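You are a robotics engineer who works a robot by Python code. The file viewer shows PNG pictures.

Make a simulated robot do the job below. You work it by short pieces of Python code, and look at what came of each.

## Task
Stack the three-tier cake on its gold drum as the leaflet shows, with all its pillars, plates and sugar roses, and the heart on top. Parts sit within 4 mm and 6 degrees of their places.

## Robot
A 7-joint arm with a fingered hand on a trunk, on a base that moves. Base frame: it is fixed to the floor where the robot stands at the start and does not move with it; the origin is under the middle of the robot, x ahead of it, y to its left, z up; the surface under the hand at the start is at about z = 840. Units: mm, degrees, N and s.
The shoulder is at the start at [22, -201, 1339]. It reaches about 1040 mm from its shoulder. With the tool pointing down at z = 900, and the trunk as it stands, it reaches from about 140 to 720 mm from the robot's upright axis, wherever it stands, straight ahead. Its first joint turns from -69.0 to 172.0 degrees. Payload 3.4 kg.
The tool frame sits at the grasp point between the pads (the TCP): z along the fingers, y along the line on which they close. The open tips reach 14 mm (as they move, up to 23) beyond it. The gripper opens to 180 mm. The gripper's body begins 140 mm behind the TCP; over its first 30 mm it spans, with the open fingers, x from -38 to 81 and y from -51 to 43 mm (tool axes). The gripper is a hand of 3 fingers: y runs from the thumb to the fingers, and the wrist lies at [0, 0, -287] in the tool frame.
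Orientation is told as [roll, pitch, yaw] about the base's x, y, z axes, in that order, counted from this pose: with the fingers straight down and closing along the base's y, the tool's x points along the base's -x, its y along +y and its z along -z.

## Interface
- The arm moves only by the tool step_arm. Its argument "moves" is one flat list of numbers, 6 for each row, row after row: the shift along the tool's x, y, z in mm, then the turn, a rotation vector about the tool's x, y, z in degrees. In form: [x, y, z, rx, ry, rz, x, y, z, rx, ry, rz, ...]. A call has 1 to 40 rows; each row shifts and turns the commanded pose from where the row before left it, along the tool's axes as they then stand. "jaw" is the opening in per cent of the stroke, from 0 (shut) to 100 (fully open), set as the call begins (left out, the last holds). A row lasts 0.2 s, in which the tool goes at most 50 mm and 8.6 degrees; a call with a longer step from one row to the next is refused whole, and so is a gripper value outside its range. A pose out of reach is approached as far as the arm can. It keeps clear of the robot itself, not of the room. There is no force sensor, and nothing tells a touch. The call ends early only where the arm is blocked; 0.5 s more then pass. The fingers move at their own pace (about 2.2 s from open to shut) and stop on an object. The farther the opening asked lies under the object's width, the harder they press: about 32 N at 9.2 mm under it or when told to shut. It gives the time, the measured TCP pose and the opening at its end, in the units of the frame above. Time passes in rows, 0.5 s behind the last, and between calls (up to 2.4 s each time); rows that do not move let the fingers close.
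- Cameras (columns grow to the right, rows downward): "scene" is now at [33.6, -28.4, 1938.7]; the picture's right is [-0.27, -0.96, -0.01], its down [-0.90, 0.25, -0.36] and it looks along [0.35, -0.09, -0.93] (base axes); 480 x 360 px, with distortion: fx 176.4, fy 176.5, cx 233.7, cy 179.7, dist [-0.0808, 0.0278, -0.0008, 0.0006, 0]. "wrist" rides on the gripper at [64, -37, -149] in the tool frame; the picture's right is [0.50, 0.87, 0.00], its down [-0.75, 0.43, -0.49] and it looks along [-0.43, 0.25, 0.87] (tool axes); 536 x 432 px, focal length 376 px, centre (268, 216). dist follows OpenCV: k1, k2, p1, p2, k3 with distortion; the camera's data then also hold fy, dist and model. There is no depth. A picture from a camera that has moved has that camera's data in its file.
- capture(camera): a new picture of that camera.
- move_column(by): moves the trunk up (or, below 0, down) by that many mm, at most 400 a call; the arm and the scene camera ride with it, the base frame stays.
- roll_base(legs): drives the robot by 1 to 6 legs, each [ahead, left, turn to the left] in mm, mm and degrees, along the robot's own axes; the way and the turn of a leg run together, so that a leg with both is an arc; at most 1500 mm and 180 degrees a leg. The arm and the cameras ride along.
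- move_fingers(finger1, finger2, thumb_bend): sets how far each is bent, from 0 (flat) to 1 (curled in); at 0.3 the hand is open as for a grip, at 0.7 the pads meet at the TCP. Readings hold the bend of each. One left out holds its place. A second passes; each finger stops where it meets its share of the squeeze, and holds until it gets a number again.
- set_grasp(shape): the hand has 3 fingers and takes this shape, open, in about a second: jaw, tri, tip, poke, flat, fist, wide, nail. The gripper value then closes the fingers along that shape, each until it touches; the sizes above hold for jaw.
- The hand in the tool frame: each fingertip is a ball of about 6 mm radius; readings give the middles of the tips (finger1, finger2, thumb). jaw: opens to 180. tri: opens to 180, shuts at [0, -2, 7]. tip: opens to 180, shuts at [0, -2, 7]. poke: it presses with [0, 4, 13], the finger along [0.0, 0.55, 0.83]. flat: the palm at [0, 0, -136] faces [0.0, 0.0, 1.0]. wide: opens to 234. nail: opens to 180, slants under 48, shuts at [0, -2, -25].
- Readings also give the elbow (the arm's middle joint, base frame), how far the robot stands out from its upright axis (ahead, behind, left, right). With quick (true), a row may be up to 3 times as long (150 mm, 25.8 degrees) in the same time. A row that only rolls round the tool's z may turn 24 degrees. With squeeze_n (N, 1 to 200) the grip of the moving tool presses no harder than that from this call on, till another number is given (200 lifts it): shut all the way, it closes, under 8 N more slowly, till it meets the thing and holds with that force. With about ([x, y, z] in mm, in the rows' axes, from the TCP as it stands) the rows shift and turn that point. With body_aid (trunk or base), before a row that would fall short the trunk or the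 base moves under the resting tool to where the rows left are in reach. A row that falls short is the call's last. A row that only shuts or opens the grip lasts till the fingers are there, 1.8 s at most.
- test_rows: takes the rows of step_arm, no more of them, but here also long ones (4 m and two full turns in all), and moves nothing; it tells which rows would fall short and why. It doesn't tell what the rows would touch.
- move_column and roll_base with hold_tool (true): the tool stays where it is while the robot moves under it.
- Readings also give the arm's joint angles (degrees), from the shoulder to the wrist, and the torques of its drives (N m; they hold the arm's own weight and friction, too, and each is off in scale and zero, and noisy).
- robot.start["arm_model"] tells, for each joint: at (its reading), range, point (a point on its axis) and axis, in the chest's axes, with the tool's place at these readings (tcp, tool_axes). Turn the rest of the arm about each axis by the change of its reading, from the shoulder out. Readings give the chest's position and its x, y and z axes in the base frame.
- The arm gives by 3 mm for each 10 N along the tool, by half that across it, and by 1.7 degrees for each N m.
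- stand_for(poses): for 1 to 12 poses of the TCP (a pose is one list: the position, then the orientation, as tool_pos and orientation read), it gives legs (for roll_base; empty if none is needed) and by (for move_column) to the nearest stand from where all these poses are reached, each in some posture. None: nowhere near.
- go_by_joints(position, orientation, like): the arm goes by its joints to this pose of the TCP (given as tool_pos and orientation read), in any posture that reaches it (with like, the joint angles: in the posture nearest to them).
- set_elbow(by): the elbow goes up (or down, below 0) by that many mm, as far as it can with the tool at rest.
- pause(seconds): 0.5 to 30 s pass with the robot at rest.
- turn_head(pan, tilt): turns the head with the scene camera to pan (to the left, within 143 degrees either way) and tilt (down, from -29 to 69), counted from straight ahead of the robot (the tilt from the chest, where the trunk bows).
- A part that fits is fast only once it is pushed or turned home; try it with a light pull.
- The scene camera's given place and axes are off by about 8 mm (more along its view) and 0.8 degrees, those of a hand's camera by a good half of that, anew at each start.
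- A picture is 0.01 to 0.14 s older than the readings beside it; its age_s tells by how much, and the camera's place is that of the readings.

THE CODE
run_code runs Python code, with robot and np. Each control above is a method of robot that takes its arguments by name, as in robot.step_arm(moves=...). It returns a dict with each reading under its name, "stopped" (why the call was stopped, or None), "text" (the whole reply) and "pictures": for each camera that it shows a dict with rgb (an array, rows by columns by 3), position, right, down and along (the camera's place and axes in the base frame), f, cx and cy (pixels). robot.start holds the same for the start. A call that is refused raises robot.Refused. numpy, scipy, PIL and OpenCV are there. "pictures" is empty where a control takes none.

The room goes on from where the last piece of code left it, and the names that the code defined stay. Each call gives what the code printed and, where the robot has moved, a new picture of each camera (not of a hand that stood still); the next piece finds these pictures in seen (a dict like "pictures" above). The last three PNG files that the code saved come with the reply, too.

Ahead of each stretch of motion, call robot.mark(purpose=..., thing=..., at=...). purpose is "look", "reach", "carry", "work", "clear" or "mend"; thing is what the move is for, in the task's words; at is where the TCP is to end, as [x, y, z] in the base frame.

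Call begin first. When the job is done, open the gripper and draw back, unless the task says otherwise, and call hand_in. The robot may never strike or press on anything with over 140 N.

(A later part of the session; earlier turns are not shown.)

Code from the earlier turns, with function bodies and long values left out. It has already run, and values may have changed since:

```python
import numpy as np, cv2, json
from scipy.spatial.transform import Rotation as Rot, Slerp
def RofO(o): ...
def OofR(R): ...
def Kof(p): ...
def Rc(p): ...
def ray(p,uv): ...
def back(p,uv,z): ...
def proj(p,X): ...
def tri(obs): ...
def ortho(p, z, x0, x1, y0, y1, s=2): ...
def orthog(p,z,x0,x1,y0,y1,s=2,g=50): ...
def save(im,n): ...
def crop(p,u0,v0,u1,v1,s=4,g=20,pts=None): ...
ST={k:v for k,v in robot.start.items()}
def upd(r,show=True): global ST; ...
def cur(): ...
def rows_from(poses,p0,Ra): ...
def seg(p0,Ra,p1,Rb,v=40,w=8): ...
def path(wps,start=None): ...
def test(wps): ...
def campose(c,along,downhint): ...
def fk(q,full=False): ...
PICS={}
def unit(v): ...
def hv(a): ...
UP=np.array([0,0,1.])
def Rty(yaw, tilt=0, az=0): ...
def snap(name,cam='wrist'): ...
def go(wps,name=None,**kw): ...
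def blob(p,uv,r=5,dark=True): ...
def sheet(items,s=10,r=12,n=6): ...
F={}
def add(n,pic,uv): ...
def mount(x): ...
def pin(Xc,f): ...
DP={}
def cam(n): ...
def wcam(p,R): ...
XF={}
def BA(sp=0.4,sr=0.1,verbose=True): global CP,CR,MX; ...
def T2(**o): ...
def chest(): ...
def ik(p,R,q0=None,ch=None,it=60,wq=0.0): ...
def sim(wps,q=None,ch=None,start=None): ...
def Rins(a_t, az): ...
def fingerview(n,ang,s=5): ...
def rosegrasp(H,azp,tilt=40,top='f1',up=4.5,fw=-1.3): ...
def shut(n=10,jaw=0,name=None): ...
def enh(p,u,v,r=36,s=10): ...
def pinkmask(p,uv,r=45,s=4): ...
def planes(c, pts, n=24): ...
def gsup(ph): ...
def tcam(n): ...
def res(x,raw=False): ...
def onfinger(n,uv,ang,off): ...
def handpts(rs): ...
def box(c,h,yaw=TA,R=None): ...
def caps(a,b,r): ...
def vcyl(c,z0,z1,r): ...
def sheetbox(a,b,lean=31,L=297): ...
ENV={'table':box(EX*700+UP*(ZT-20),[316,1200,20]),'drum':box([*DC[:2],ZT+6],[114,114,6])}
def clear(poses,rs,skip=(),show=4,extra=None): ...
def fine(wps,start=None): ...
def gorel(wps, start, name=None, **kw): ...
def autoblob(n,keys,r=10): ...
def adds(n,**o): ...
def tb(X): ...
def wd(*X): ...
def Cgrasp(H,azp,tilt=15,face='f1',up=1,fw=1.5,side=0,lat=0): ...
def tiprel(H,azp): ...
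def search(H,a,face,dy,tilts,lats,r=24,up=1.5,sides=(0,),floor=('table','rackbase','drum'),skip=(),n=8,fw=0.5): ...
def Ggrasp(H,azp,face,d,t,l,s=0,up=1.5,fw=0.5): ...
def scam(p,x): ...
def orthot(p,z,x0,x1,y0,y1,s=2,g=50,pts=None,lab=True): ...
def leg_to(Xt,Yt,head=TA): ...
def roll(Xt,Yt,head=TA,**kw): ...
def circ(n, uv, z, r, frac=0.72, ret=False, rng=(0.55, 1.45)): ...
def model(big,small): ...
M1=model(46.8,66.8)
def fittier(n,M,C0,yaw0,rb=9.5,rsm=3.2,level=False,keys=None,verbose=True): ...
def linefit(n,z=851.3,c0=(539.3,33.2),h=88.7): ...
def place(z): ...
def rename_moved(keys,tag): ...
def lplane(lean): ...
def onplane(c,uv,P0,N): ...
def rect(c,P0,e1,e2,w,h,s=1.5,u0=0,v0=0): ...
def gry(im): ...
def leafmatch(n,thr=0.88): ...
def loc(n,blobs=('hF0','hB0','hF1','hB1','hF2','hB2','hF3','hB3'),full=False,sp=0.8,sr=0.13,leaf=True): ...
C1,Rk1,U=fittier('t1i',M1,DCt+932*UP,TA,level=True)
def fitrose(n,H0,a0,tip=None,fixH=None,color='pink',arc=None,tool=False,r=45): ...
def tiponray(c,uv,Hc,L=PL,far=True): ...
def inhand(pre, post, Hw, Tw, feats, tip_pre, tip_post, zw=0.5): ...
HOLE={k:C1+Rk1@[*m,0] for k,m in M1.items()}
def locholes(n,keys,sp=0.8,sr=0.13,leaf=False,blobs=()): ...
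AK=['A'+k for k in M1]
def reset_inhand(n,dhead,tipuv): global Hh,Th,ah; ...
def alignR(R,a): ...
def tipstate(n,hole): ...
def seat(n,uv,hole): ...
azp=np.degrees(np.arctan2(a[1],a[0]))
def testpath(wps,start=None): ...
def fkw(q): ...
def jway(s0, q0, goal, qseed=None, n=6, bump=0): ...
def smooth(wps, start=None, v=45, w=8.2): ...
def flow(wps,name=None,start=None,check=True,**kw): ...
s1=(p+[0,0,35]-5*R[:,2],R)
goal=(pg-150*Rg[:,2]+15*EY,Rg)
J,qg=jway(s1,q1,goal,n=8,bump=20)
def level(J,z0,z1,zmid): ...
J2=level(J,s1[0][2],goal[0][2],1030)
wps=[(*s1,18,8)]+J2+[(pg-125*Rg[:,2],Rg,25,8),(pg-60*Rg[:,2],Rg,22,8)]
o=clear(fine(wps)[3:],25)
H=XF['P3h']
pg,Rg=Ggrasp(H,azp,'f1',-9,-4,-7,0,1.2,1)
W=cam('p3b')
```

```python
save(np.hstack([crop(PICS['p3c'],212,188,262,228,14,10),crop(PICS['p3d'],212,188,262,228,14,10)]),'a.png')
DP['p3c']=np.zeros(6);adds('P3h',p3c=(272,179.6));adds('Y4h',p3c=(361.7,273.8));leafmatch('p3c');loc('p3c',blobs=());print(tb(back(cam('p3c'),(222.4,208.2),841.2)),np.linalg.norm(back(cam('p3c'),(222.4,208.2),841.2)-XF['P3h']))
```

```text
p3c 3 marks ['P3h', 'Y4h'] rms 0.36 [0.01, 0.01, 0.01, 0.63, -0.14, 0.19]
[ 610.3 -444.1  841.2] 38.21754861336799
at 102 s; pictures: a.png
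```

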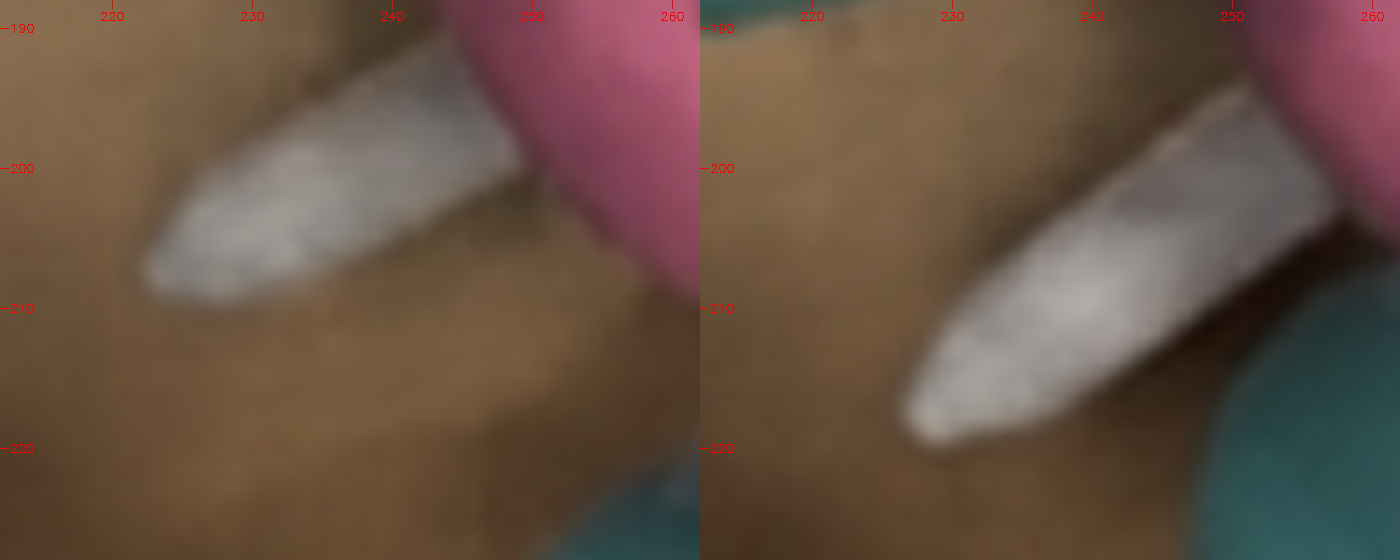

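```python
fe=[((270,147.8),(271.5,148.3),0),((257,181.3),(265,183.5),1),((275.8,203.3),(286.5,203.3),1),((265,168),(272,169.5),1),((274.5,190),(283.5,189),1),((285.8,189),(294,186),1),((281.5,179),(289.5,176.5),1),((298.8,198),(305.7,194.5),0),((242.5,180),(248.3,184),0),((271,211.3),(279,211.3),0)]
PL=38.3
Hh,Th,ah=inhand('p3c','p3d',XF['P3h'],back(cam('p3c'),(222.4,208.2),841.2),fe,(222.7,208.2),(227.3,218.8),zw=0.8)
print(np.linalg.norm(PICS['p3d']['tips']-Hh,axis=1))
def held(): return np.array([[*Hh,13.5],[*Th,2.5],[*(Hh+25*ah),2.5]])
hole=HOLE['B'];p,R=cur();s1=(p-150*R[:,2],R);q1,_=ik(*s1)
for bz in(-10,0,10,20,30):
    Ri=Rins(ah,bz);goal=(hole+55*UP-Ri@Th,Ri);print(bz);J,qg=jway(s1,q1,goal,n=8);clear([(hole-11*UP-Ri@Th,Ri)],23);print(proj(wcam(hole+2*UP-Ri@Th,Ri),[HOLE[k] for k in M1]).round().tolist())
```

```text
before [0.2 0.3 8.2] [-32.8  -9.3  25.5] (triangulated [-32.7  -9.5  25.1] ) after [1.  2.4 8.1] [-34.5  -5.3  20.8] turn [ 5.  -6.5 -5.3] angle to z 70.8 res 0.96
[15.2 17.2 17.2]
-10
  goal q [ 17.  40. -72. 133. -42. -82. 156.] err 0.0
  clear [(-5.9, 'tier1', 'f2mid', 0), (3.5, 'rL', 'thmid', 0), (74.7, 'drum', 'f2mid', 0), (86.1, 'table', 'f2mid', 0)] of 1
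[[-49.0, 424.0], [234.0, 532.0], [285.0, 300.0], [126.0, 190.0], [74.0, 576.0], [298.0, 411.0], [225.0, 220.0], [3.0, 244.0]]
0
  goal q [ 12.  48. -66. 136. -38. -67. 155.] err 0.1
  clear [(-5.9, 'tier1', 'f2mid', 0), (4.7, 'rL', 'thmid', 0), (74.7, 'drum', 'f2mid', 0), (86.1, 'table', 'f2mid', 0)] of 1
[[-95.0, 353.0], [178.0, 538.0], [276.0, 309.0], [130.0, 174.0], [-8.0, 541.0], [272.0, 426.0], [225.0, 220.0], [-1.0, 199.0]]
10
  goal q [  7.  55. -58. 136. -34. -50. 154.] err 0.0
  clear [(-5.9, 'tier1', 'f2mid', 0), (11.7, 'rL', 'thmid', 0), (74.7, 'drum', 'f2mid', 0), (86.1, 'table', 'f2mid', 0)] of 1
[[-120.0, 278.0], [113.0, 529.0], [264.0, 316.0], [136.0, 160.0], [-85.0, 480.0], [241.0, 434.0], [225.0, 220.0], [5.0, 159.0]]
20
  goal q [  2.  60. -49. 134. -28. -34. 149.] err 0.0
  clear [(-5.9, 'tier1', 'f2mid', 0), (19.5, 'rL', 'thmid', 0), (74.7, 'drum', 'f2mid', 0), (86.1, 'table', 'f2mid', 0)] of 1
[[-124.0, 206.0], [44.0, 501.0], [251.0, 320.0], [146.0, 150.0], [-145.0, 399.0], [204.0, 435.0], [225.0, 220.0], [19.0, 126.0]]
30
  goal q [  58.   74. -104.  125.  -59.  -22. -161.] err 0.0
  clear [(-5.9, 'tier1', 'f2mid', 0), (28.1, 'rL', 'thmid', 0), (74.7, 'drum', 'f2mid', 0), (86.1, 'table', 'f2mid', 0)] of 1
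[[-110.0, 143.0], [-21.0, 453.0], [235.0, 321.0], [157.0, 142.0], [-179.0, 310.0], [163.0, 426.0], [225.0, 220.0], [39.0, 101.0]]
at 102 s; pictures: none, as the robot has not moved
```

```python
for bz in(60,70,80,90,100):
    Ri=Rins(ah,bz);goal=(hole+55*UP-Ri@Th,Ri);print(bz);J,qg=jway(s1,q1,goal,n=8);clear([(hole-12*UP-Ri@Th,Ri)],23);print(proj(wcam(hole+2*UP-Ri@Th,Ri),[HOLE[k] for k in M1]).round().tolist())
```

```text
60
  goal q [ 46.  73. -65. 121. 135. -25.   8.] err 0.0
  clear [(-6.9, 'tier1', 'f2mid', 0), (36.2, 'S0', 'body', 0), (50.0, 'S1', 'wrist', 0), (51.9, 'rL', 'thpad', 0)] of 1
[[-7.0, 37.0], [-125.0, 239.0], [183.0, 302.0], [195.0, 136.0], [-135.0, 89.0], [45.0, 336.0], [225.0, 220.0], [116.0, 68.0]]
70
  goal q [ 48.  69. -63. 111. 141. -40.  -0.] err 0.0
  clear [(-4.3, 'tier1', 'f2pad', 0), (24.7, 'S0', 'body', 0), (34.0, 'S1', 'wrist', 0), (38.2, 'L0', 'body', 0)] of 1
[[33.0, 25.0], [-119.0, 172.0], [167.0, 289.0], [209.0, 139.0], [-92.0, 47.0], [19.0, 291.0], [225.0, 220.0], [142.0, 68.0]]
80
  goal q [ 50.  63. -61. 102. 141. -55.  -4.] err 0.0
  clear [(-3.7, 'tier1', 'f2pad', 0), (17.3, 'L0', 'wrist', 0), (22.2, 'L1', 'wrist', 0), (25.2, 'S0', 'body', 0)] of 1
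[[73.0, 21.0], [-97.0, 116.0], [152.0, 272.0], [222.0, 144.0], [-44.0, 21.0], [3.0, 244.0], [225.0, 220.0], [168.0, 72.0]]
90
  goal q [ 53.  56. -60.  92. 140. -70.  -7.] err 0.0
  clear [(-2.4, 'tier1', 'f2pad', 0), (7.0, 'L0', 'wrist', 0), (13.5, 'L1', 'wrist', 0), (33.1, 'L2', 'wrist', 0)] of 1
[[110.0, 24.0], [-64.0, 75.0], [140.0, 254.0], [234.0, 151.0], [3.0, 7.0], [-1.0, 199.0], [225.0, 220.0], [193.0, 79.0]]
100
  goal q [ 56.  49. -59.  82. 139. -83. -10.] err 0.0
  clear [(-0.7, 'tier1', 'f2pad', 0), (10.3, 'L0', 'wrist', 0), (23.0, 'L1', 'wrist', 0), (49.1, 'L2', 'wrist', 0)] of 1
[[145.0, 31.0], [-26.0, 47.0], [132.0, 234.0], [246.0, 159.0], [48.0, 3.0], [5.0, 159.0], [225.0, 220.0], [215.0, 90.0]]
at 102 s; pictures: none, as the robot has not moved
```

```python
def armpts(q):
    c,C=chest();p,R,ax,po=fk(q,True);w=C@(p-287*R[:,2])+c;e=C@po[3]+c;a6=C@ax[5];z=C@R[:,2]
    P=[[*(w+a6*s),44] for s in(0,25,50,65)]+[[*(w+z*s),45] for s in(35,65)]+[[*(w+(e-w)*t),42 if t<0.65 else 62] for t in np.linspace(0.1,1,10)]
    return np.array(P)
_hp=handpts
def handpts(rs):
    P,nm=_hp(rs);k=[i for i,n in enumerate(nm) if n!='wrist'];return P[k],[nm[i] for i in k]
def armclear(wps,q=None,start=None,show=3):
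    q=np.array(ST['joint angles'],float) if q is None else q;best={};worst=0
    for i,(p,R) in enumerate(path([(w[0],w[1],20,5) for w in wps],start)):
        q,e=ik(p,R,q);P=armpts(q);worst=max(worst,e)
        for k,f in ENV.items():
            d=f(P[:,:3])-P[:,3]
            if d.min()<best.get(k,(1e9,))[0]: best[k]=(round(float(d.min()),1),k,int(d.argmin()),i)
    o=sorted(best.values());print('  arm',o[:show],'q',q.round(),'ikerr %.1f'%worst);return o
for bz in(60,68,75,85):
    Ri=Rins(ah,bz);goal=(hole+60*UP-Ri@Th,Ri);print(bz);J,qg=jway(s1,q1,goal,n=8);J2=level(J,s1[0][2],goal[0][2],1045)
    wps=[(p-20*R[:,2],R,10,8),(*s1,25,8)]+J2+[(hole-9*UP-Ri@Th,Ri)]
    armclear(wps);clear(fine(wps[:-1]),17,extra=held(),skip=('table','rackbase'))
```

```text
60
  goal q [ 46.  74. -65. 121. 134. -25.   9.] err 0.0
  arm [(42.3, 'S2', 3, 40), (43.6, 'S1', 3, 40), (57.6, 'S0', 5, 40)] q [ 33.  68. -57. 114. 134. -27.   1.] ikerr 0.1
  clear [(11.7, 'S3', 'f1prox', 0), (16.4, 'yellow', 'f2prox', 1), (18.2, 'L3', 'f1prox', 3), (18.5, 'blue', 'thprox', 0)] of 82
68
  goal q [ 47.  70. -62. 114. 139. -38.   2.] err 0.0
  arm [(16.3, 'S2', 3, 40), (25.1, 'S1', 3, 40), (48.2, 'S0', 5, 40)] q [ 37.  65. -57. 107. 137. -39.  -4.] ikerr 0.1
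  clear [(11.7, 'S3', 'f1prox', 0), (16.4, 'yellow', 'f2prox', 1), (18.2, 'L3', 'f1prox', 3), (18.5, 'blue', 'thprox', 0)] of 81
75
  goal q [ 50.  66. -62. 107. 141. -48.  -2.] err 0.0
  arm [(6.2, 'S2', 3, 40), (18.7, 'S1', 3, 40), (20.5, 'L2', 3, 40)] q [ 39.  61. -56. 101. 137. -50.  -7.] ikerr 0.1
  clear [(11.7, 'S3', 'f1prox', 0), (16.4, 'yellow', 'f2prox', 1), (18.2, 'L3', 'f1prox', 3), (18.5, 'blue', 'thprox', 0)] of 81
85
  goal q [ 52.  60. -60.  97. 141. -63.  -5.] err 0.0
  arm [(-12.0, 'L2', 3, 40), (5.9, 'L1', 3, 40), (19.5, 'S2', 3, 40)] q [ 43.  55. -56.  91. 136. -65. -10.] ikerr 0.1
  clear [(11.7, 'S3', 'f1prox', 0), (16.4, 'yellow', 'f2prox', 1), (18.2, 'L3', 'f1prox', 3), (18.5, 'blue', 'thprox', 0)] of 79
at 102 s; pictures: none, as the robot has not moved
```

```python
for bz in(10,18):
    for rl in(0,-4,4):
        Ri=Rot.from_rotvec(hv(bz)*np.radians(rl)).as_matrix()@Rins(ah,bz)
        print(bz,rl,end='');clear([(hole-9*UP-Ri@Th,Ri)],17,show=2)
bz=15;Ri=Rins(ah,bz);goal=(hole+60*UP-Ri@Th,Ri);J,qg=jway(s1,q1,goal,qseed=[10,57,-58,135,-32,-45,150],n=8);J2=level(J,s1[0][2],goal[0][2],1050)
for x in J2: print(tb(x[0]),OofR(x[1]))
wps=[(p-20*R[:,2],R,10,8),(*s1,25,8)]+J2+[(hole+20*UP-Ri@Th,Ri,15,8)]
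armclear(wps);clear(fine(wps),17,extra=held(),skip=('table','rackbase'));testpath(wps+[(hole-9*UP-Ri@Th,Ri)])
```

```text
10 0  clear [(-0.5, 'tier1', 'f2mid', 0), (16.8, 'rL', 'thmid', 0)] of 1
10 -4  clear [(1.4, 'tier1', 'f2mid', 0), (12.6, 'rL', 'thmid', 0)] of 1
10 4  clear [(-2.5, 'tier1', 'f2mid', 0), (21.1, 'rL', 'thmid', 0)] of 1
18 0  clear [(-0.5, 'tier1', 'f2mid', 0), (23.3, 'rL', 'thmid', 0)] of 1
18 -4  clear [(1.4, 'tier1', 'f2mid', 0), (19.8, 'rL', 'thmid', 0)] of 1
18 4  clear [(-2.5, 'tier1', 'f2mid', 0), (27.0, 'rL', 'thmid', 0)] of 1
  goal q [  7.  60. -56. 136. -32. -43. 154.] err 0.0
[ 648.6 -425.  1038. ] [ -4.5  -8.3 -81. ]
[ 676.9 -411.9 1050. ] [  5.8 -17.9 -95. ]
[ 702.8 -374.3 1050. ] [  21.3  -18.4 -108.5]
[ 719.  -312.8 1050. ] [  35.2   -9.4 -117.9]
[ 718.9 -232.3 1050. ] [  44.     6.4 -121.6]
[ 698.4 -141.4 1050. ] [  47.6   25.9 -122. ]
[ 656.8  -50.4 1042.4] [  45.5   46.9 -122.4]
[ 597.    31.1 1032.3] [  31.2   67.3 -131.7]
  arm [(96.9, 'tier1', 5, 49), (105.2, 'L3', 5, 0), (115.7, 'blue', 5, 0)] q [  6.  58. -57. 130. -39. -39. 160.] ikerr 0.1
  clear [(11.7, 'S3', 'f1prox', 0), (16.4, 'yellow', 'f2prox', 1), (18.0, 'tier1', 'held', 101), (18.2, 'L3', 'f1prox', 3)] of 102
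['every row is in reach', 'fingertips at the last pose, as now bent (base frame): [[606.0, -72.0, 978.0], [599.0, -82.0, 950.0], [595.0, -55.0, 959.0]]']
at 102 s; pictures: scene, wrist
```

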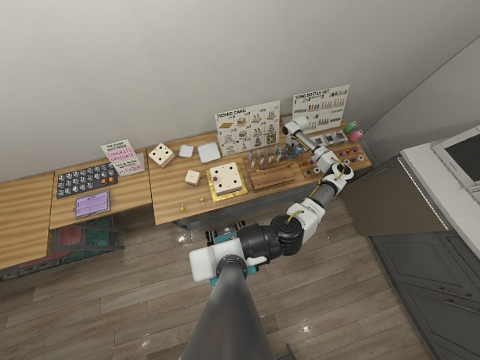

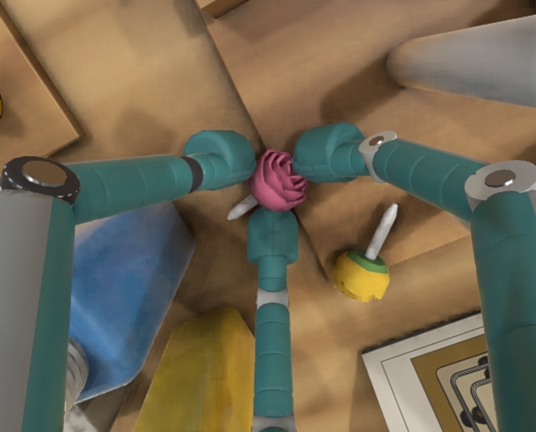

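```python
Ri=Rot.from_rotvec(hv(15)*np.radians(-3)).as_matrix()@Rins(ah,15);goal=(hole+60*UP-Ri@Th,Ri);J,qg=jway(s1,q1,goal,qseed=[10,57,-58,135,-32,-45,150],n=8);J2=level(J,s1[0][2],goal[0][2],1045)
robot.mark(purpose='carry',thing='pink sugar rose to the bottom tier',at=(hole-9*UP-Ri@Th).round().tolist())
flow([(p-20*R[:,2],R,10,8),(*s1,25,8)],'p3e');loc('p3e')
if flow(J2+[(hole+18*UP-Ri@Th,Ri,15,8)],'p3f'):
    locholes('p3f',[k for k in AK if k!='AL']);print(ST['fingertips'])
    save(np.vstack([crop(PICS['p3d'],175,140,325,235,9,10),crop(PICS['p3f'],175,140,325,235,9,10)]),'a.png')
save(crop(PICS['p3e'],0,0,536,432,3,20),'b.png')
```

```text
goal q [  8.  59. -58. 136. -32. -45. 151.] err 0.0
t 103.7 pos [544.8, -518.6, 1016.7] ori [-5.3, 6.0, -66.4] open 22.0 stop None 
  q [70.9, 67.2, -66.7, 83.3, 85.6, -101.2, -18.8] bend [0.66, 0.65, 0.65]
  rows 8 err [ 1.  -1.6 -0.5] [-0. -0.  0.] elbow [215.2, -459.1, 1289.8]
p3e 8 marks [] rms 0.09 [-0.0, -0.0, -0.01, -0.0, -0.11, 0.13]
t 109.0 pos [592.4, -68.1, 992.0] ori [37.5, 65.6, -125.7] open 22.8 stop None 
  q [5.7, 56.5, -58.1, 130.3, -38.8, -41.4, 154.9] bend [0.66, 0.66, 0.65]
  rows 23 err [-0.7 -0.1  1.9] [-0.  -0.1  0.2] elbow [94.3, -400.3, 1106.3]
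p3f 2 marks ['AB', 'ABR'] rms 0.51 [0.03, -0.02, 0.0, 0.14, 0.68, 0.99]
[[14.1, 8.0, 6.1], [-13.6, 8.1, 5.7], [0.5, -14.3, 6.0]]
at 109 s; pictures: scene, wrist, a.png, b.png
```

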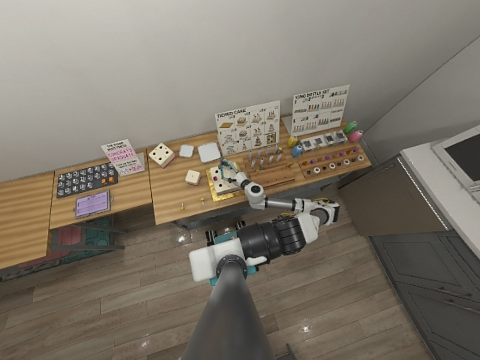

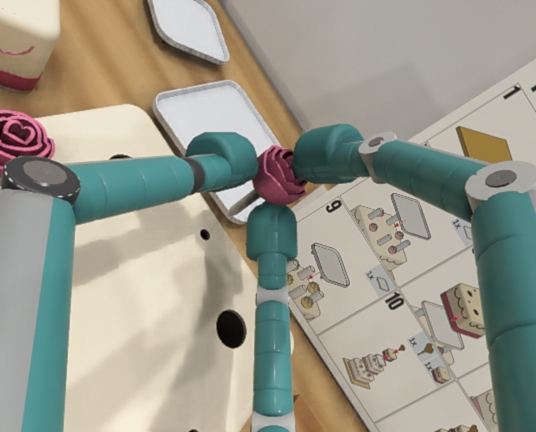

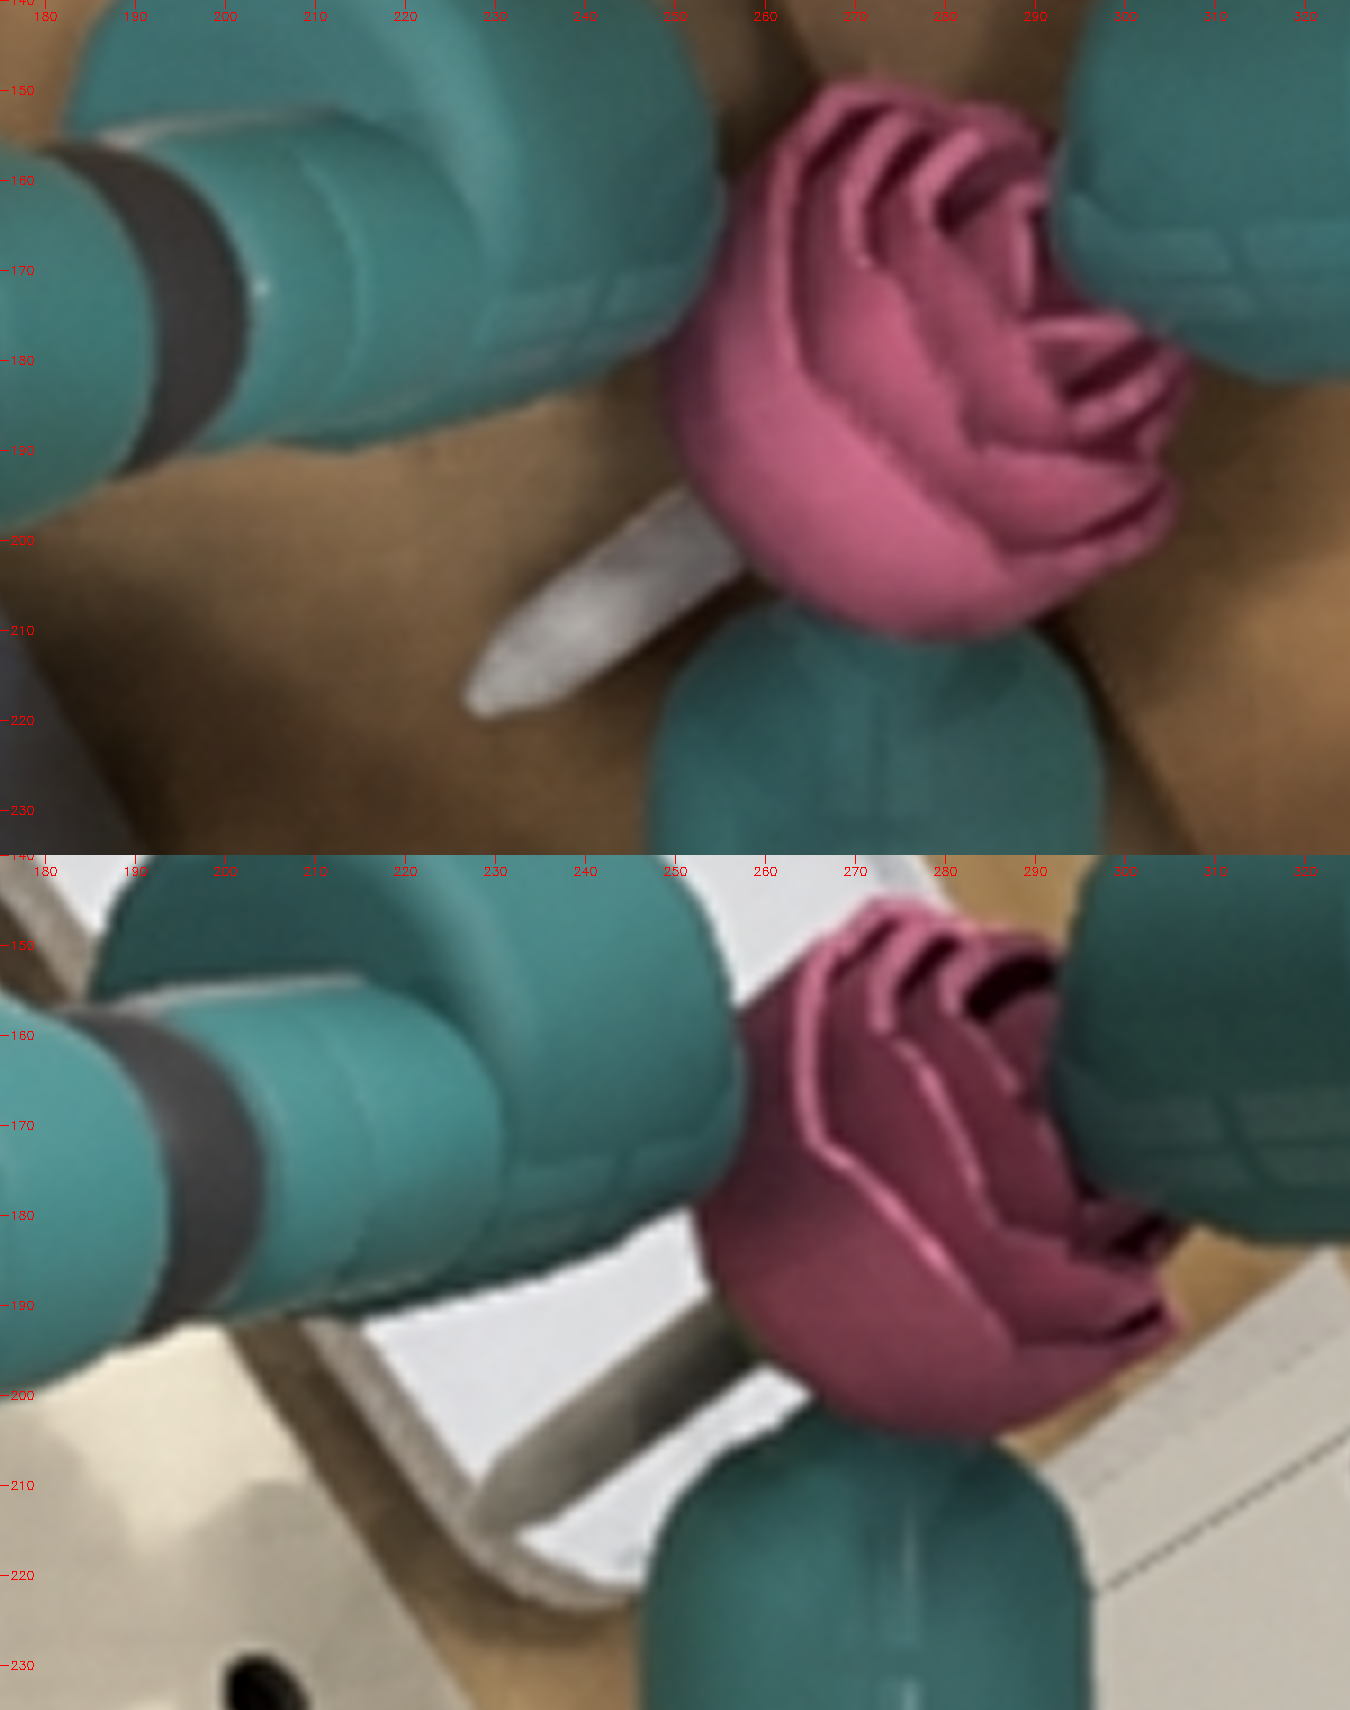

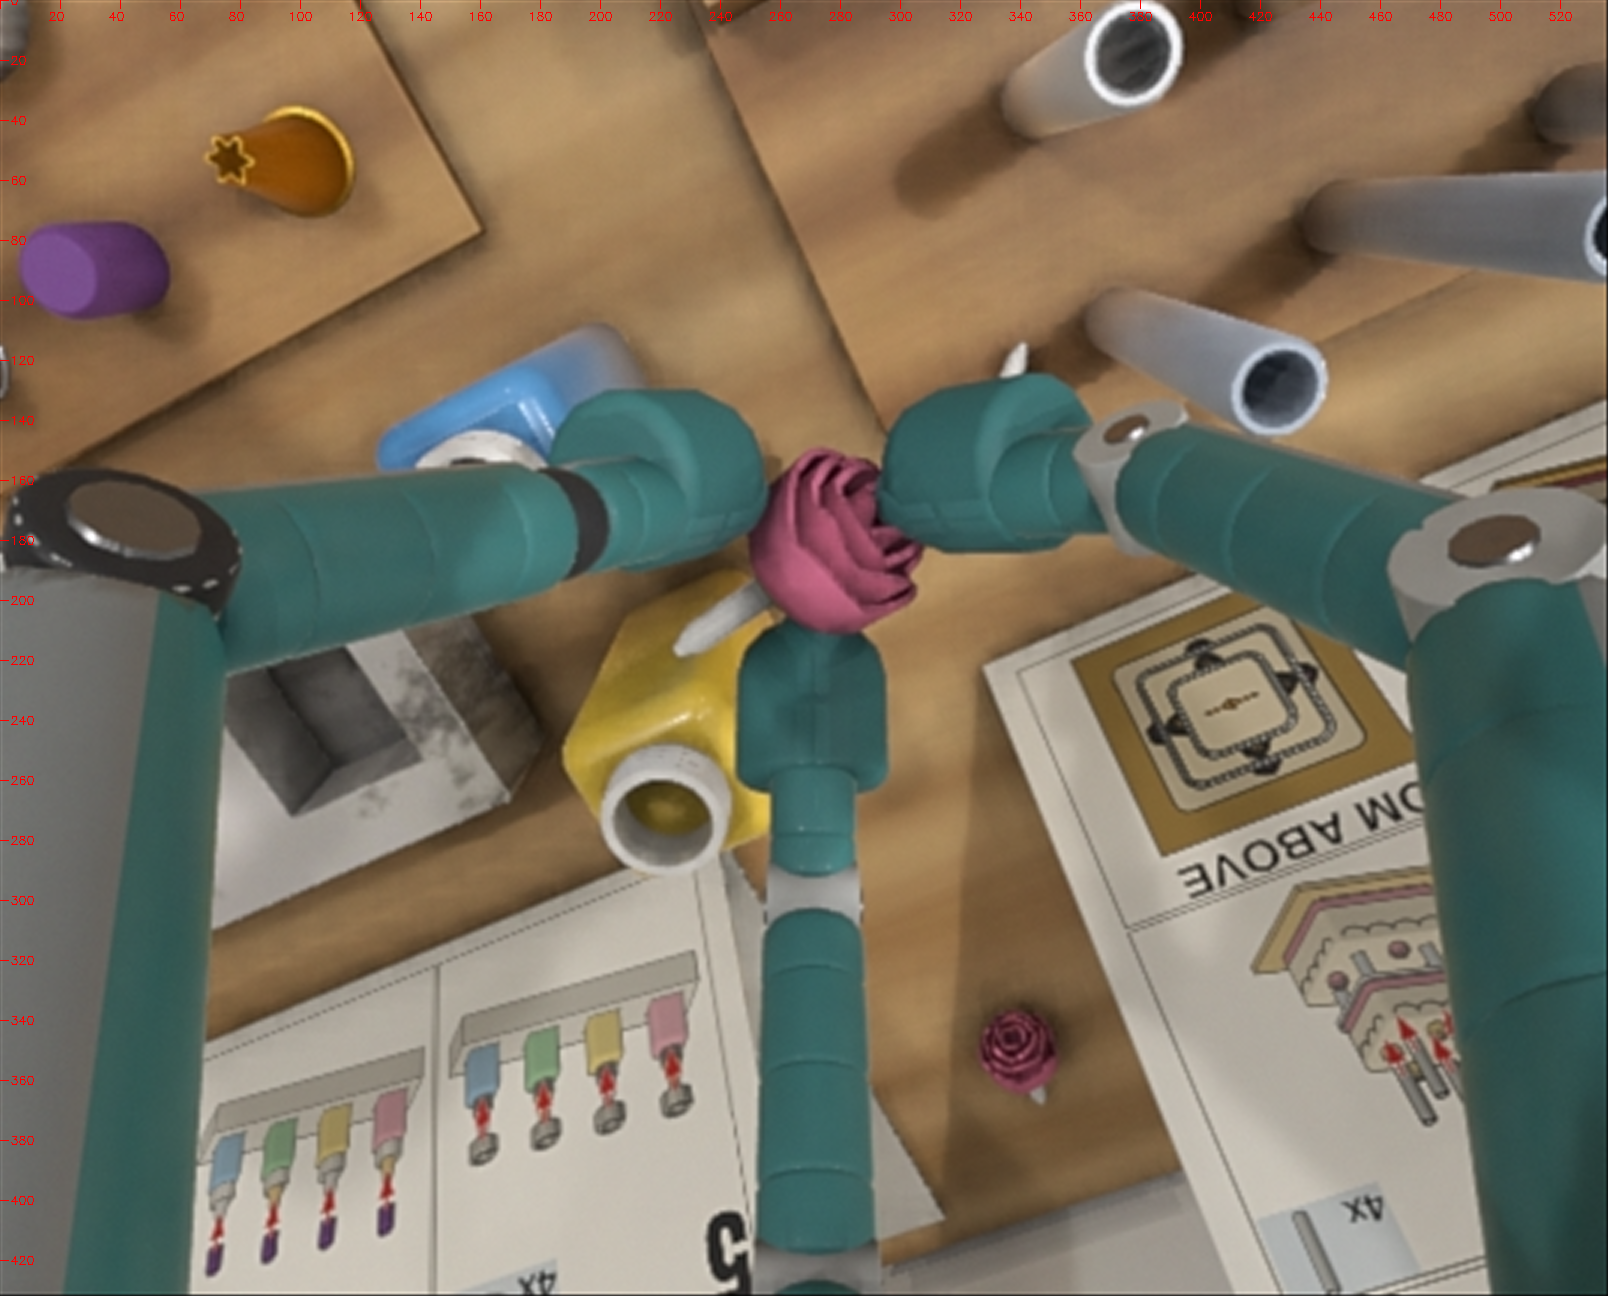

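```python
locholes('p3f',['AB','ABR'],leaf=True)
ct=tcam('p3f');print(proj(ct,Hh));d0=np.linalg.norm(Hh-ct['position'])
Hh=ct['position']+ray(ct,proj(ct,Hh)+[2.3,-6])[0]*(d0+3.8);Th=tiponray(ct,(227.8,215.2),Hh);ah=unit(Th-Hh);print(Hh,Th,np.degrees(np.arccos(ah[2])),np.linalg.norm(PICS['p3f']['tips']-Hh,axis=1))
c=tipstate('p3f',hole);Rw=c['tR']
print((alignR(Rw,ah)@Rw.T).round(2).tolist());clear([(hole-9*UP-Rw@Th,Rw)],16,show=2)
gorel([(hole+2.5*UP-Rw@Th,Rw,7,3)],'p3f','p3g');locholes('p3g',['AB','ABR'],leaf=True);c=tipstate('p3g',hole)
Tw=c['tp']+c['tR']@Th
save(np.vstack([crop(PICS['p3f'],175,140,325,235,9,10),crop(c,175,140,325,235,9,10,proj(c,[hole,Tw]))]),'a.png')
```

```text
p3f 17 marks ['AB', 'ABR'] rms 0.27 [0.07, 0.06, -0.2, 0.11, 0.52, 1.0]
[277.3 180.3]
[ 2.3  2.9 12.6] [-33.8  -5.6  23. ] 74.47085179656627 [14.4 18.1 18.6]
tip rel hole: along view 1.23 across 1.67 up 20.79 axis [-0.053, -0.049, -0.997]
[[1.0, -0.0, -0.05], [-0.0, 1.0, -0.05], [0.05, 0.05, 1.0]]
  clear [(1.4, 'tier1', 'f2mid', 0), (19.8, 'rL', 'thmid', 0)] of 1
t 110.2 pos [590.6, -69.8, 975.6] ori [37.5, 65.6, -125.7] open 21.1 stop None 
  q [-0.5, 53.3, -52.2, 127.8, -40.0, -37.5, 152.4] bend [0.66, 0.66, 0.66]
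  err [-0.4 -0.8  0.9] [-0.1 -0.1  0.2]
p3g 18 marks ['AB'] rms 0.21 [0.07, 0.1, -0.14, -0.16, 0.65, -0.38]
tip rel hole: along view -0.61 across -0.19 up 3.00 axis [-0.054, -0.049, -0.997]
at 110 s; pictures: scene, wrist, a.png
```

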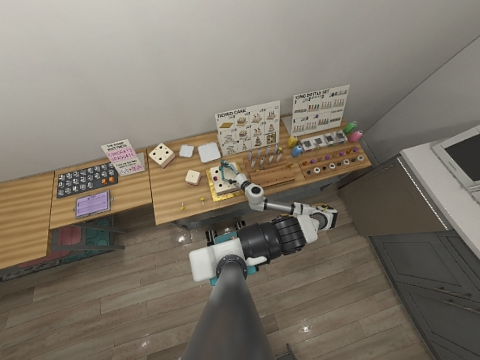

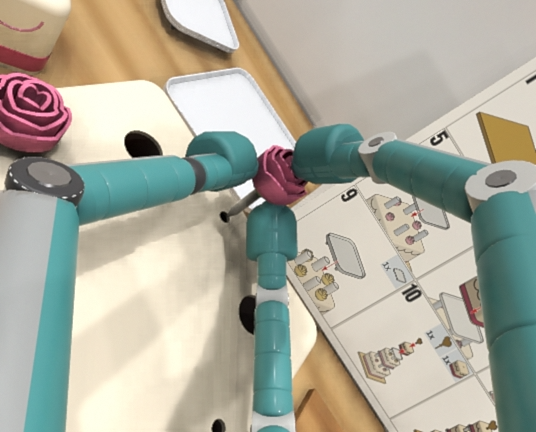

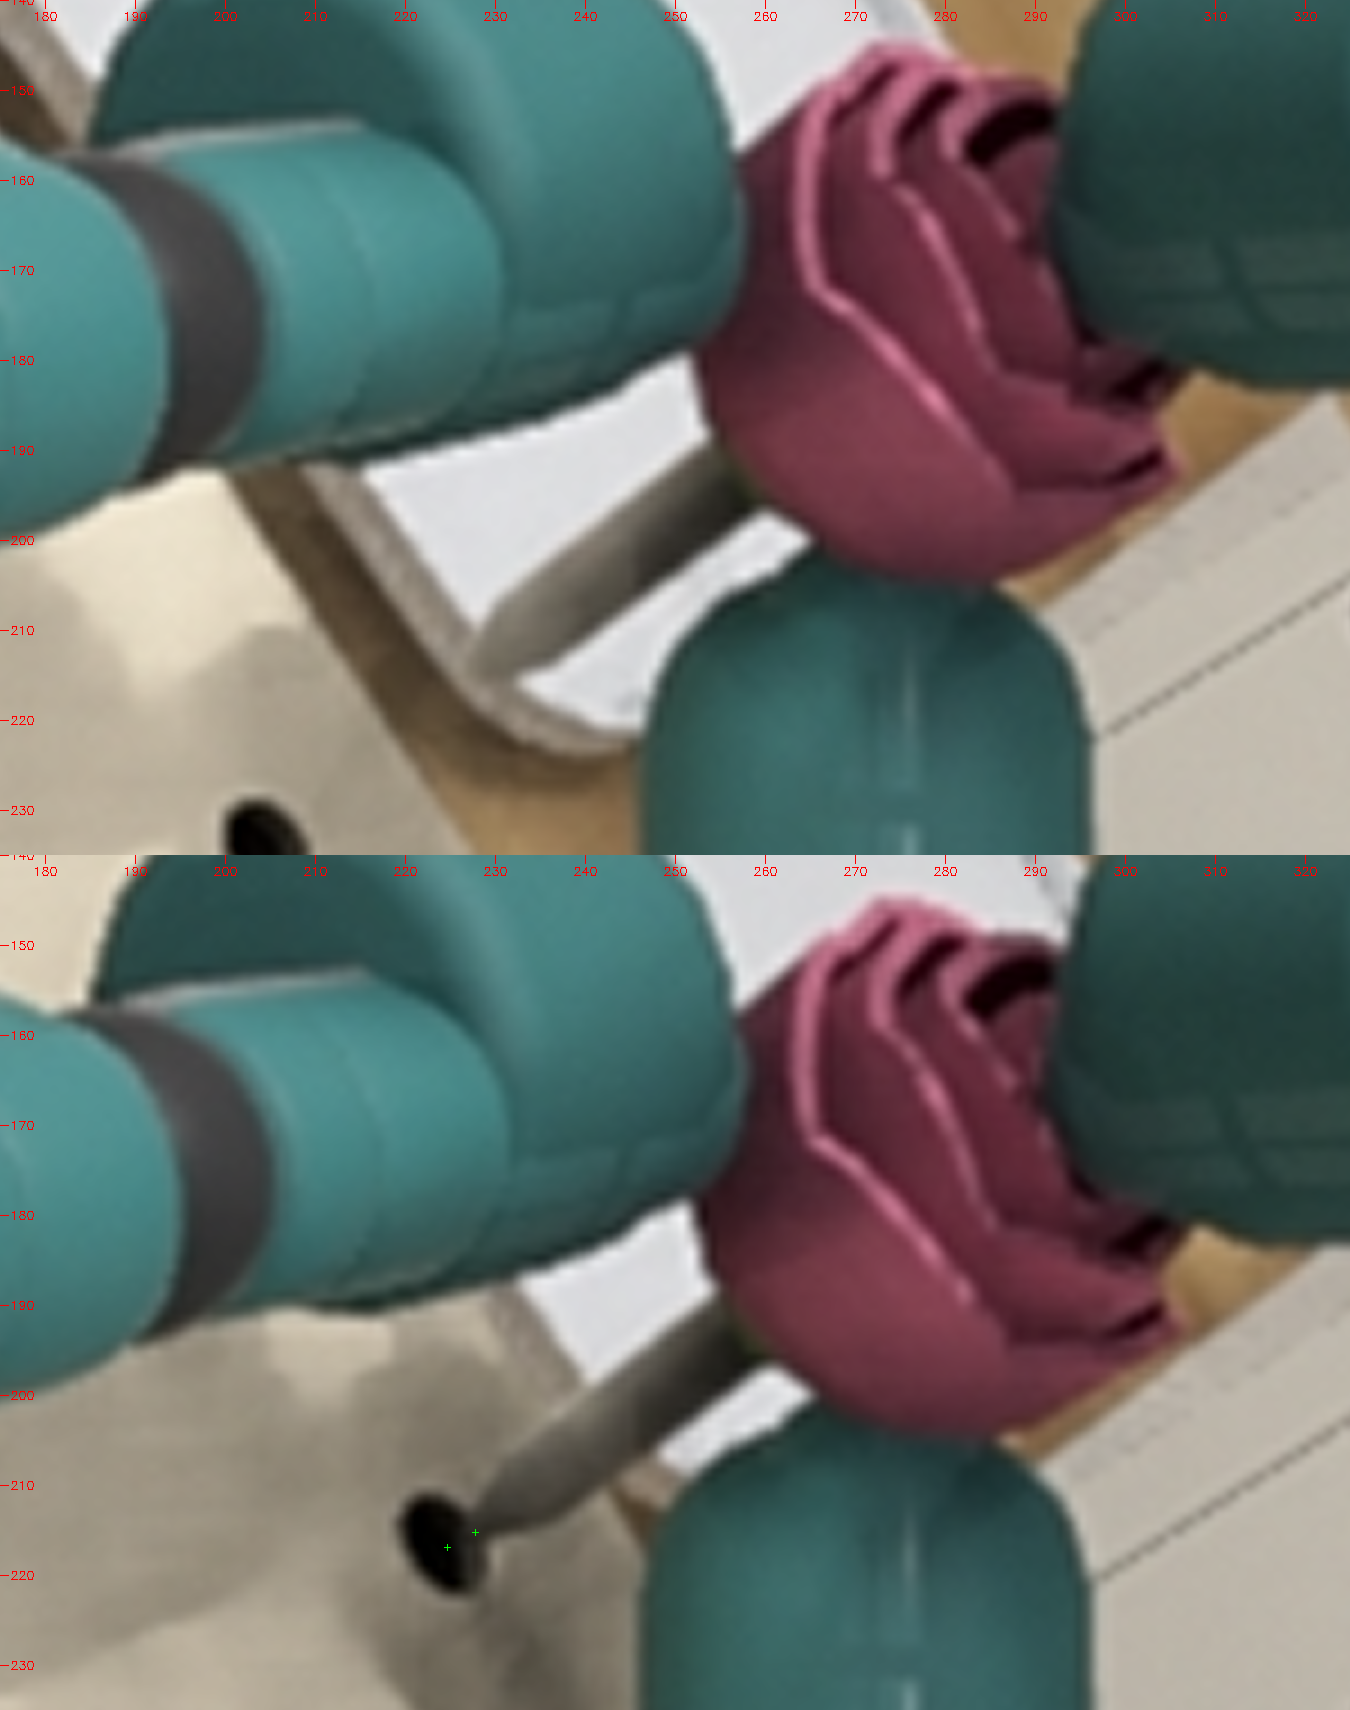

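```python
gorel([(hole-3*UP-c['tR']@Th,c['tR'],2.5,3)],'p3g','p3h');locholes('p3h',['AR','ABR'],leaf=True);c=tipstate('p3h',hole);print(ST['fingertips'])
Tw=c['tp']+c['tR']@Th
save(crop(c,175,140,325,235,9,10,proj(c,[hole,Tw])),'a.png')
```

```text
t 111.5 pos [589.8, -69.4, 969.4] ori [37.5, 65.6, -125.7] open 20.8 stop None 
  q [-3.3, 51.3, -49.1, 127.2, -39.3, -36.1, 149.7] bend [0.66, 0.66, 0.66]
  err [-1.3 -0.3  0.2] [-0.1 -0.1  0.1]
p3h 17 marks [] rms 0.11 [0.08, -0.04, 0.01, 0.29, -0.3, -0.09]
tip rel hole: along view -0.80 across -0.72 up -2.89 axis [-0.051, -0.049, -0.997]
[[14.0, 9.0, 6.2], [-13.6, 8.1, 5.7], [0.1, -14.6, 7.5]]
at 111 s; pictures: scene, wrist, a.png
```

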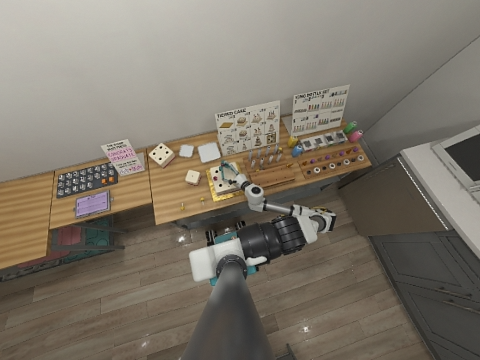

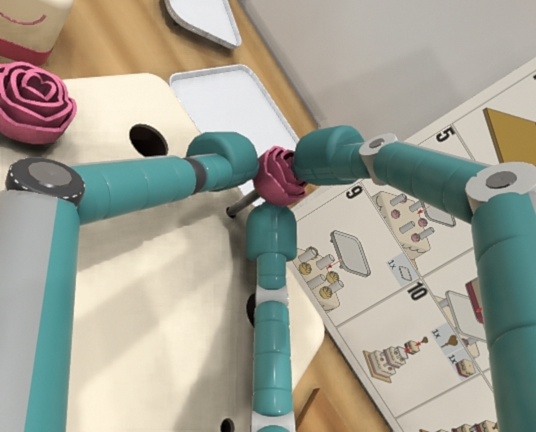

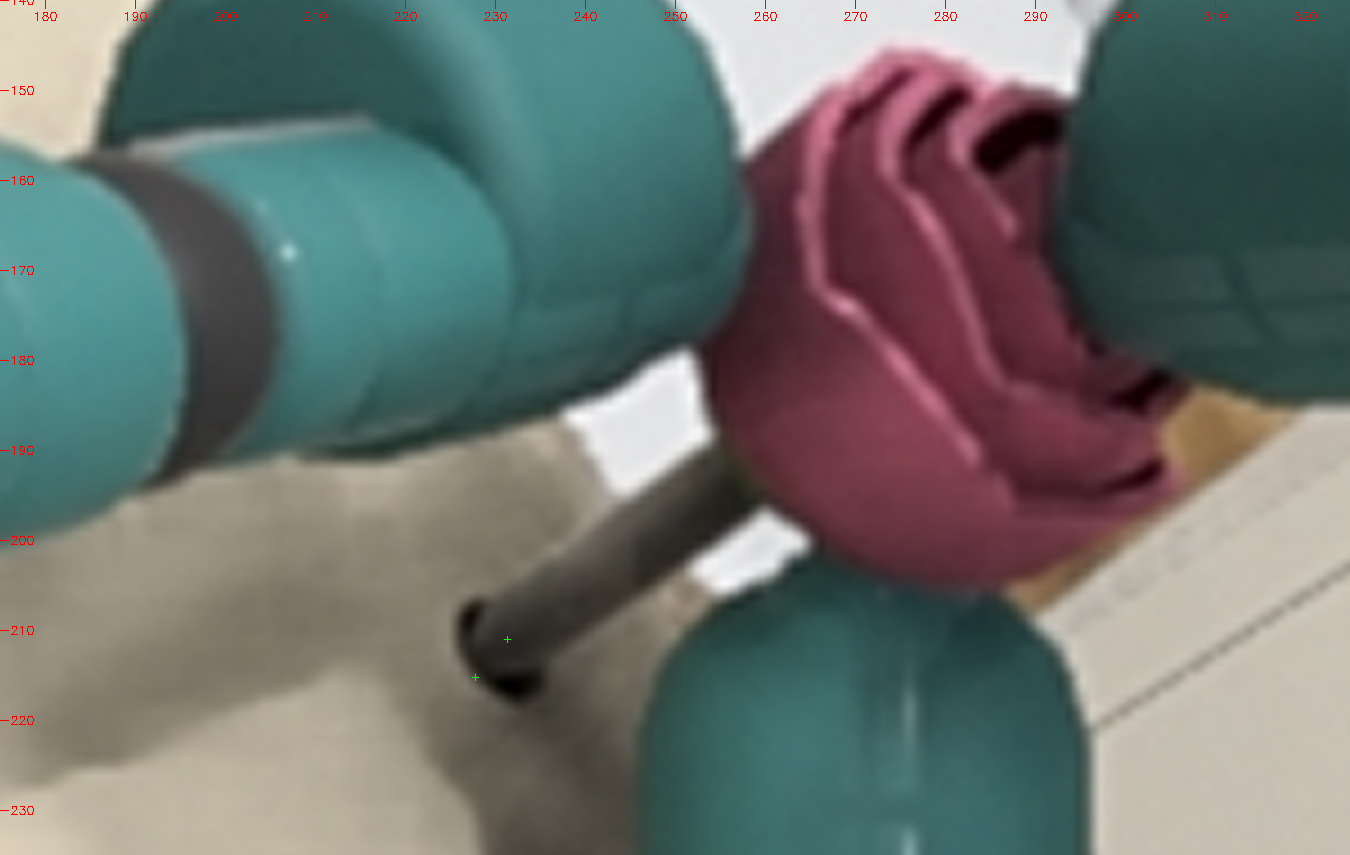

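```python
print(M1, C1); print(HOLE)
save(PICS['leaf']['rgb'],'leaf.png'); save(PICS['p3h']['rgb'],'p3h.png')
```

```text
{'FL': (-46.8, 46.8), 'FR': (-46.8, -46.8), 'BR': (46.8, -46.8), 'BL': (46.8, 46.8), 'F': (-66.8, 0), 'R': (0, -66.8), 'B': (66.8, 0), 'L': (0, 66.8)} [536.2 -59.  932.5]
{'FL': array([497.7,  -5.1, 932.5]), 'FR': array([482.3, -97.4, 932.5]), 'BR': array([ 574.7, -112.8,  932.5]), 'BL': array([590. , -20.5, 932.5]), 'F': array([470.3, -48. , 932.5]), 'R': array([ 525.2, -124.8,  932.5]), 'B': array([602.1, -69.9, 932.5]), 'L': array([547.2,   6.9, 932.5])}
at 111 s; pictures: leaf.png, p3h.png
```

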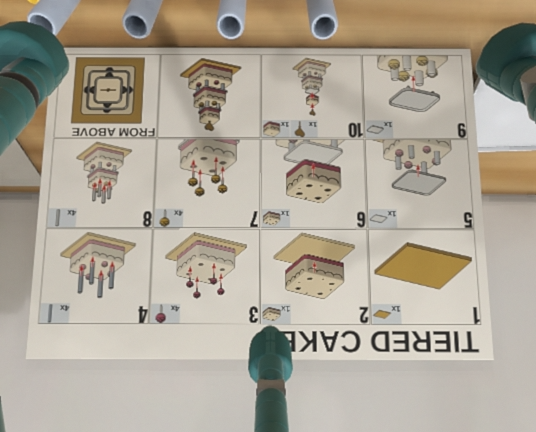

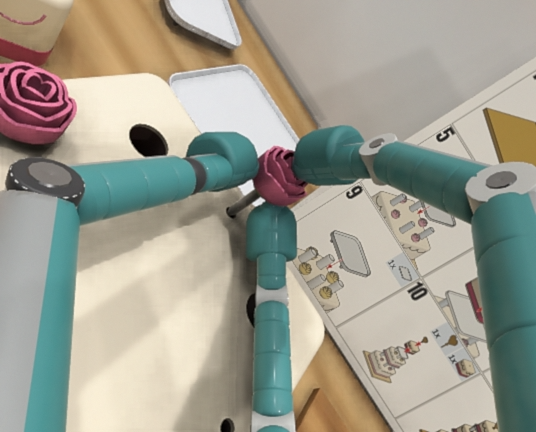

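```python
c=cam('p3h');hole=HOLE['B']
tipstate('p3h',hole)
goal=(hole-9*UP-c['tR']@Th,c['tR'])
clear([goal],17,skip=('rB',))
robot.mark(purpose='carry',thing='pink sugar rose',at=goal[0].round(1).tolist())
gorel([(*goal,3,3)],'p3h','p3i')
save(crop(PICS['p3i'],170,90,380,290,4),'a.png')
```

```text
tip rel hole: along view -0.80 across -0.72 up -2.89 axis [-0.051, -0.049, -0.997]
  clear [(0.8, 'tier1', 'f2mid', 0), (19.2, 'rL', 'thmid', 0), (81.4, 'drum', 'f2mid', 0), (92.8, 'table', 'f2mid', 0)] of 1
t 112.7 pos [591.9, -67.2, 962.2] ori [37.5, 65.6, -125.8] open 20.6 stop None 
  q [-3.7, 50.5, -49.0, 126.2, -40.1, -35.5, 149.8] bend [0.66, 0.66, 0.66]
  err [ 0.9  1.9 -1. ] [-0.1  0.  -0.1]
at 113 s; pictures: scene, wrist, a.png
```

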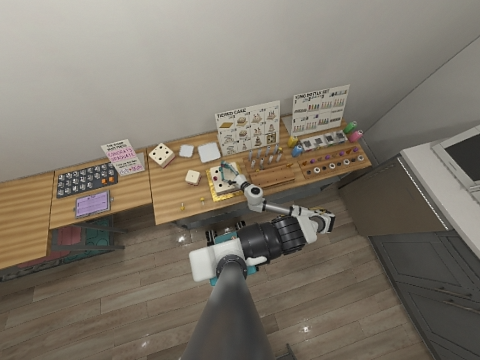

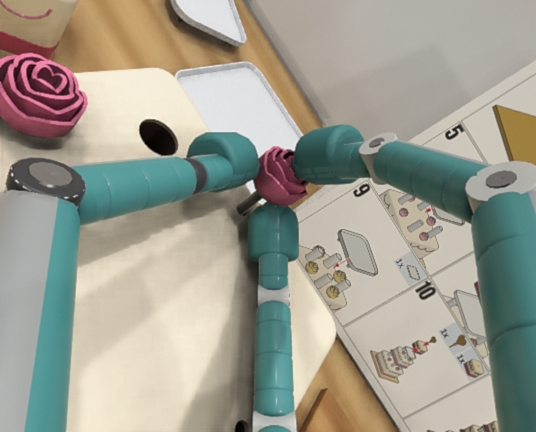

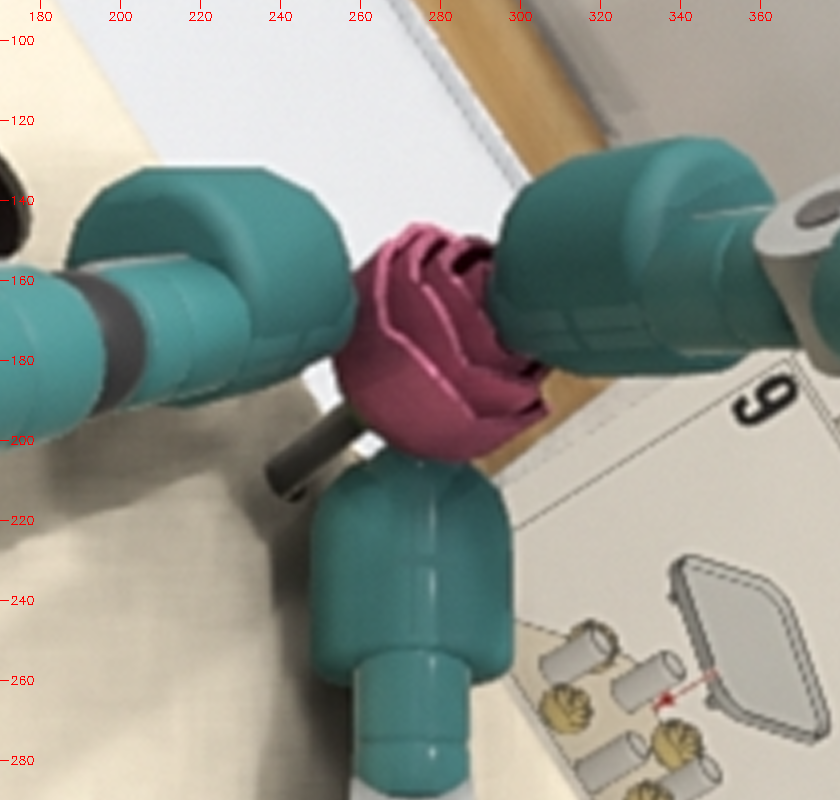

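```python
p,R=cur()
robot.mark(purpose='clear',thing='pink sugar rose',at=(p+3*UP).round(1).tolist())
go([(p+3*UP,R,1,3)],'p3j',jaw=15)
save(crop(PICS['p3j'],170,90,380,290,4),'a.png')
```

```text
t 114.5 pos [591.5, -67.4, 965.7] ori [37.5, 65.6, -125.7] open 34.3 stop None 
  q [-3.4, 50.6, -49.1, 126.5, -39.6, -35.8, 149.4] bend [0.62, 0.62, 0.63]
  err [-0.4 -0.2  0.5] [-0.  -0.   0.1]
at 114 s; pictures: scene, wrist, a.png
```

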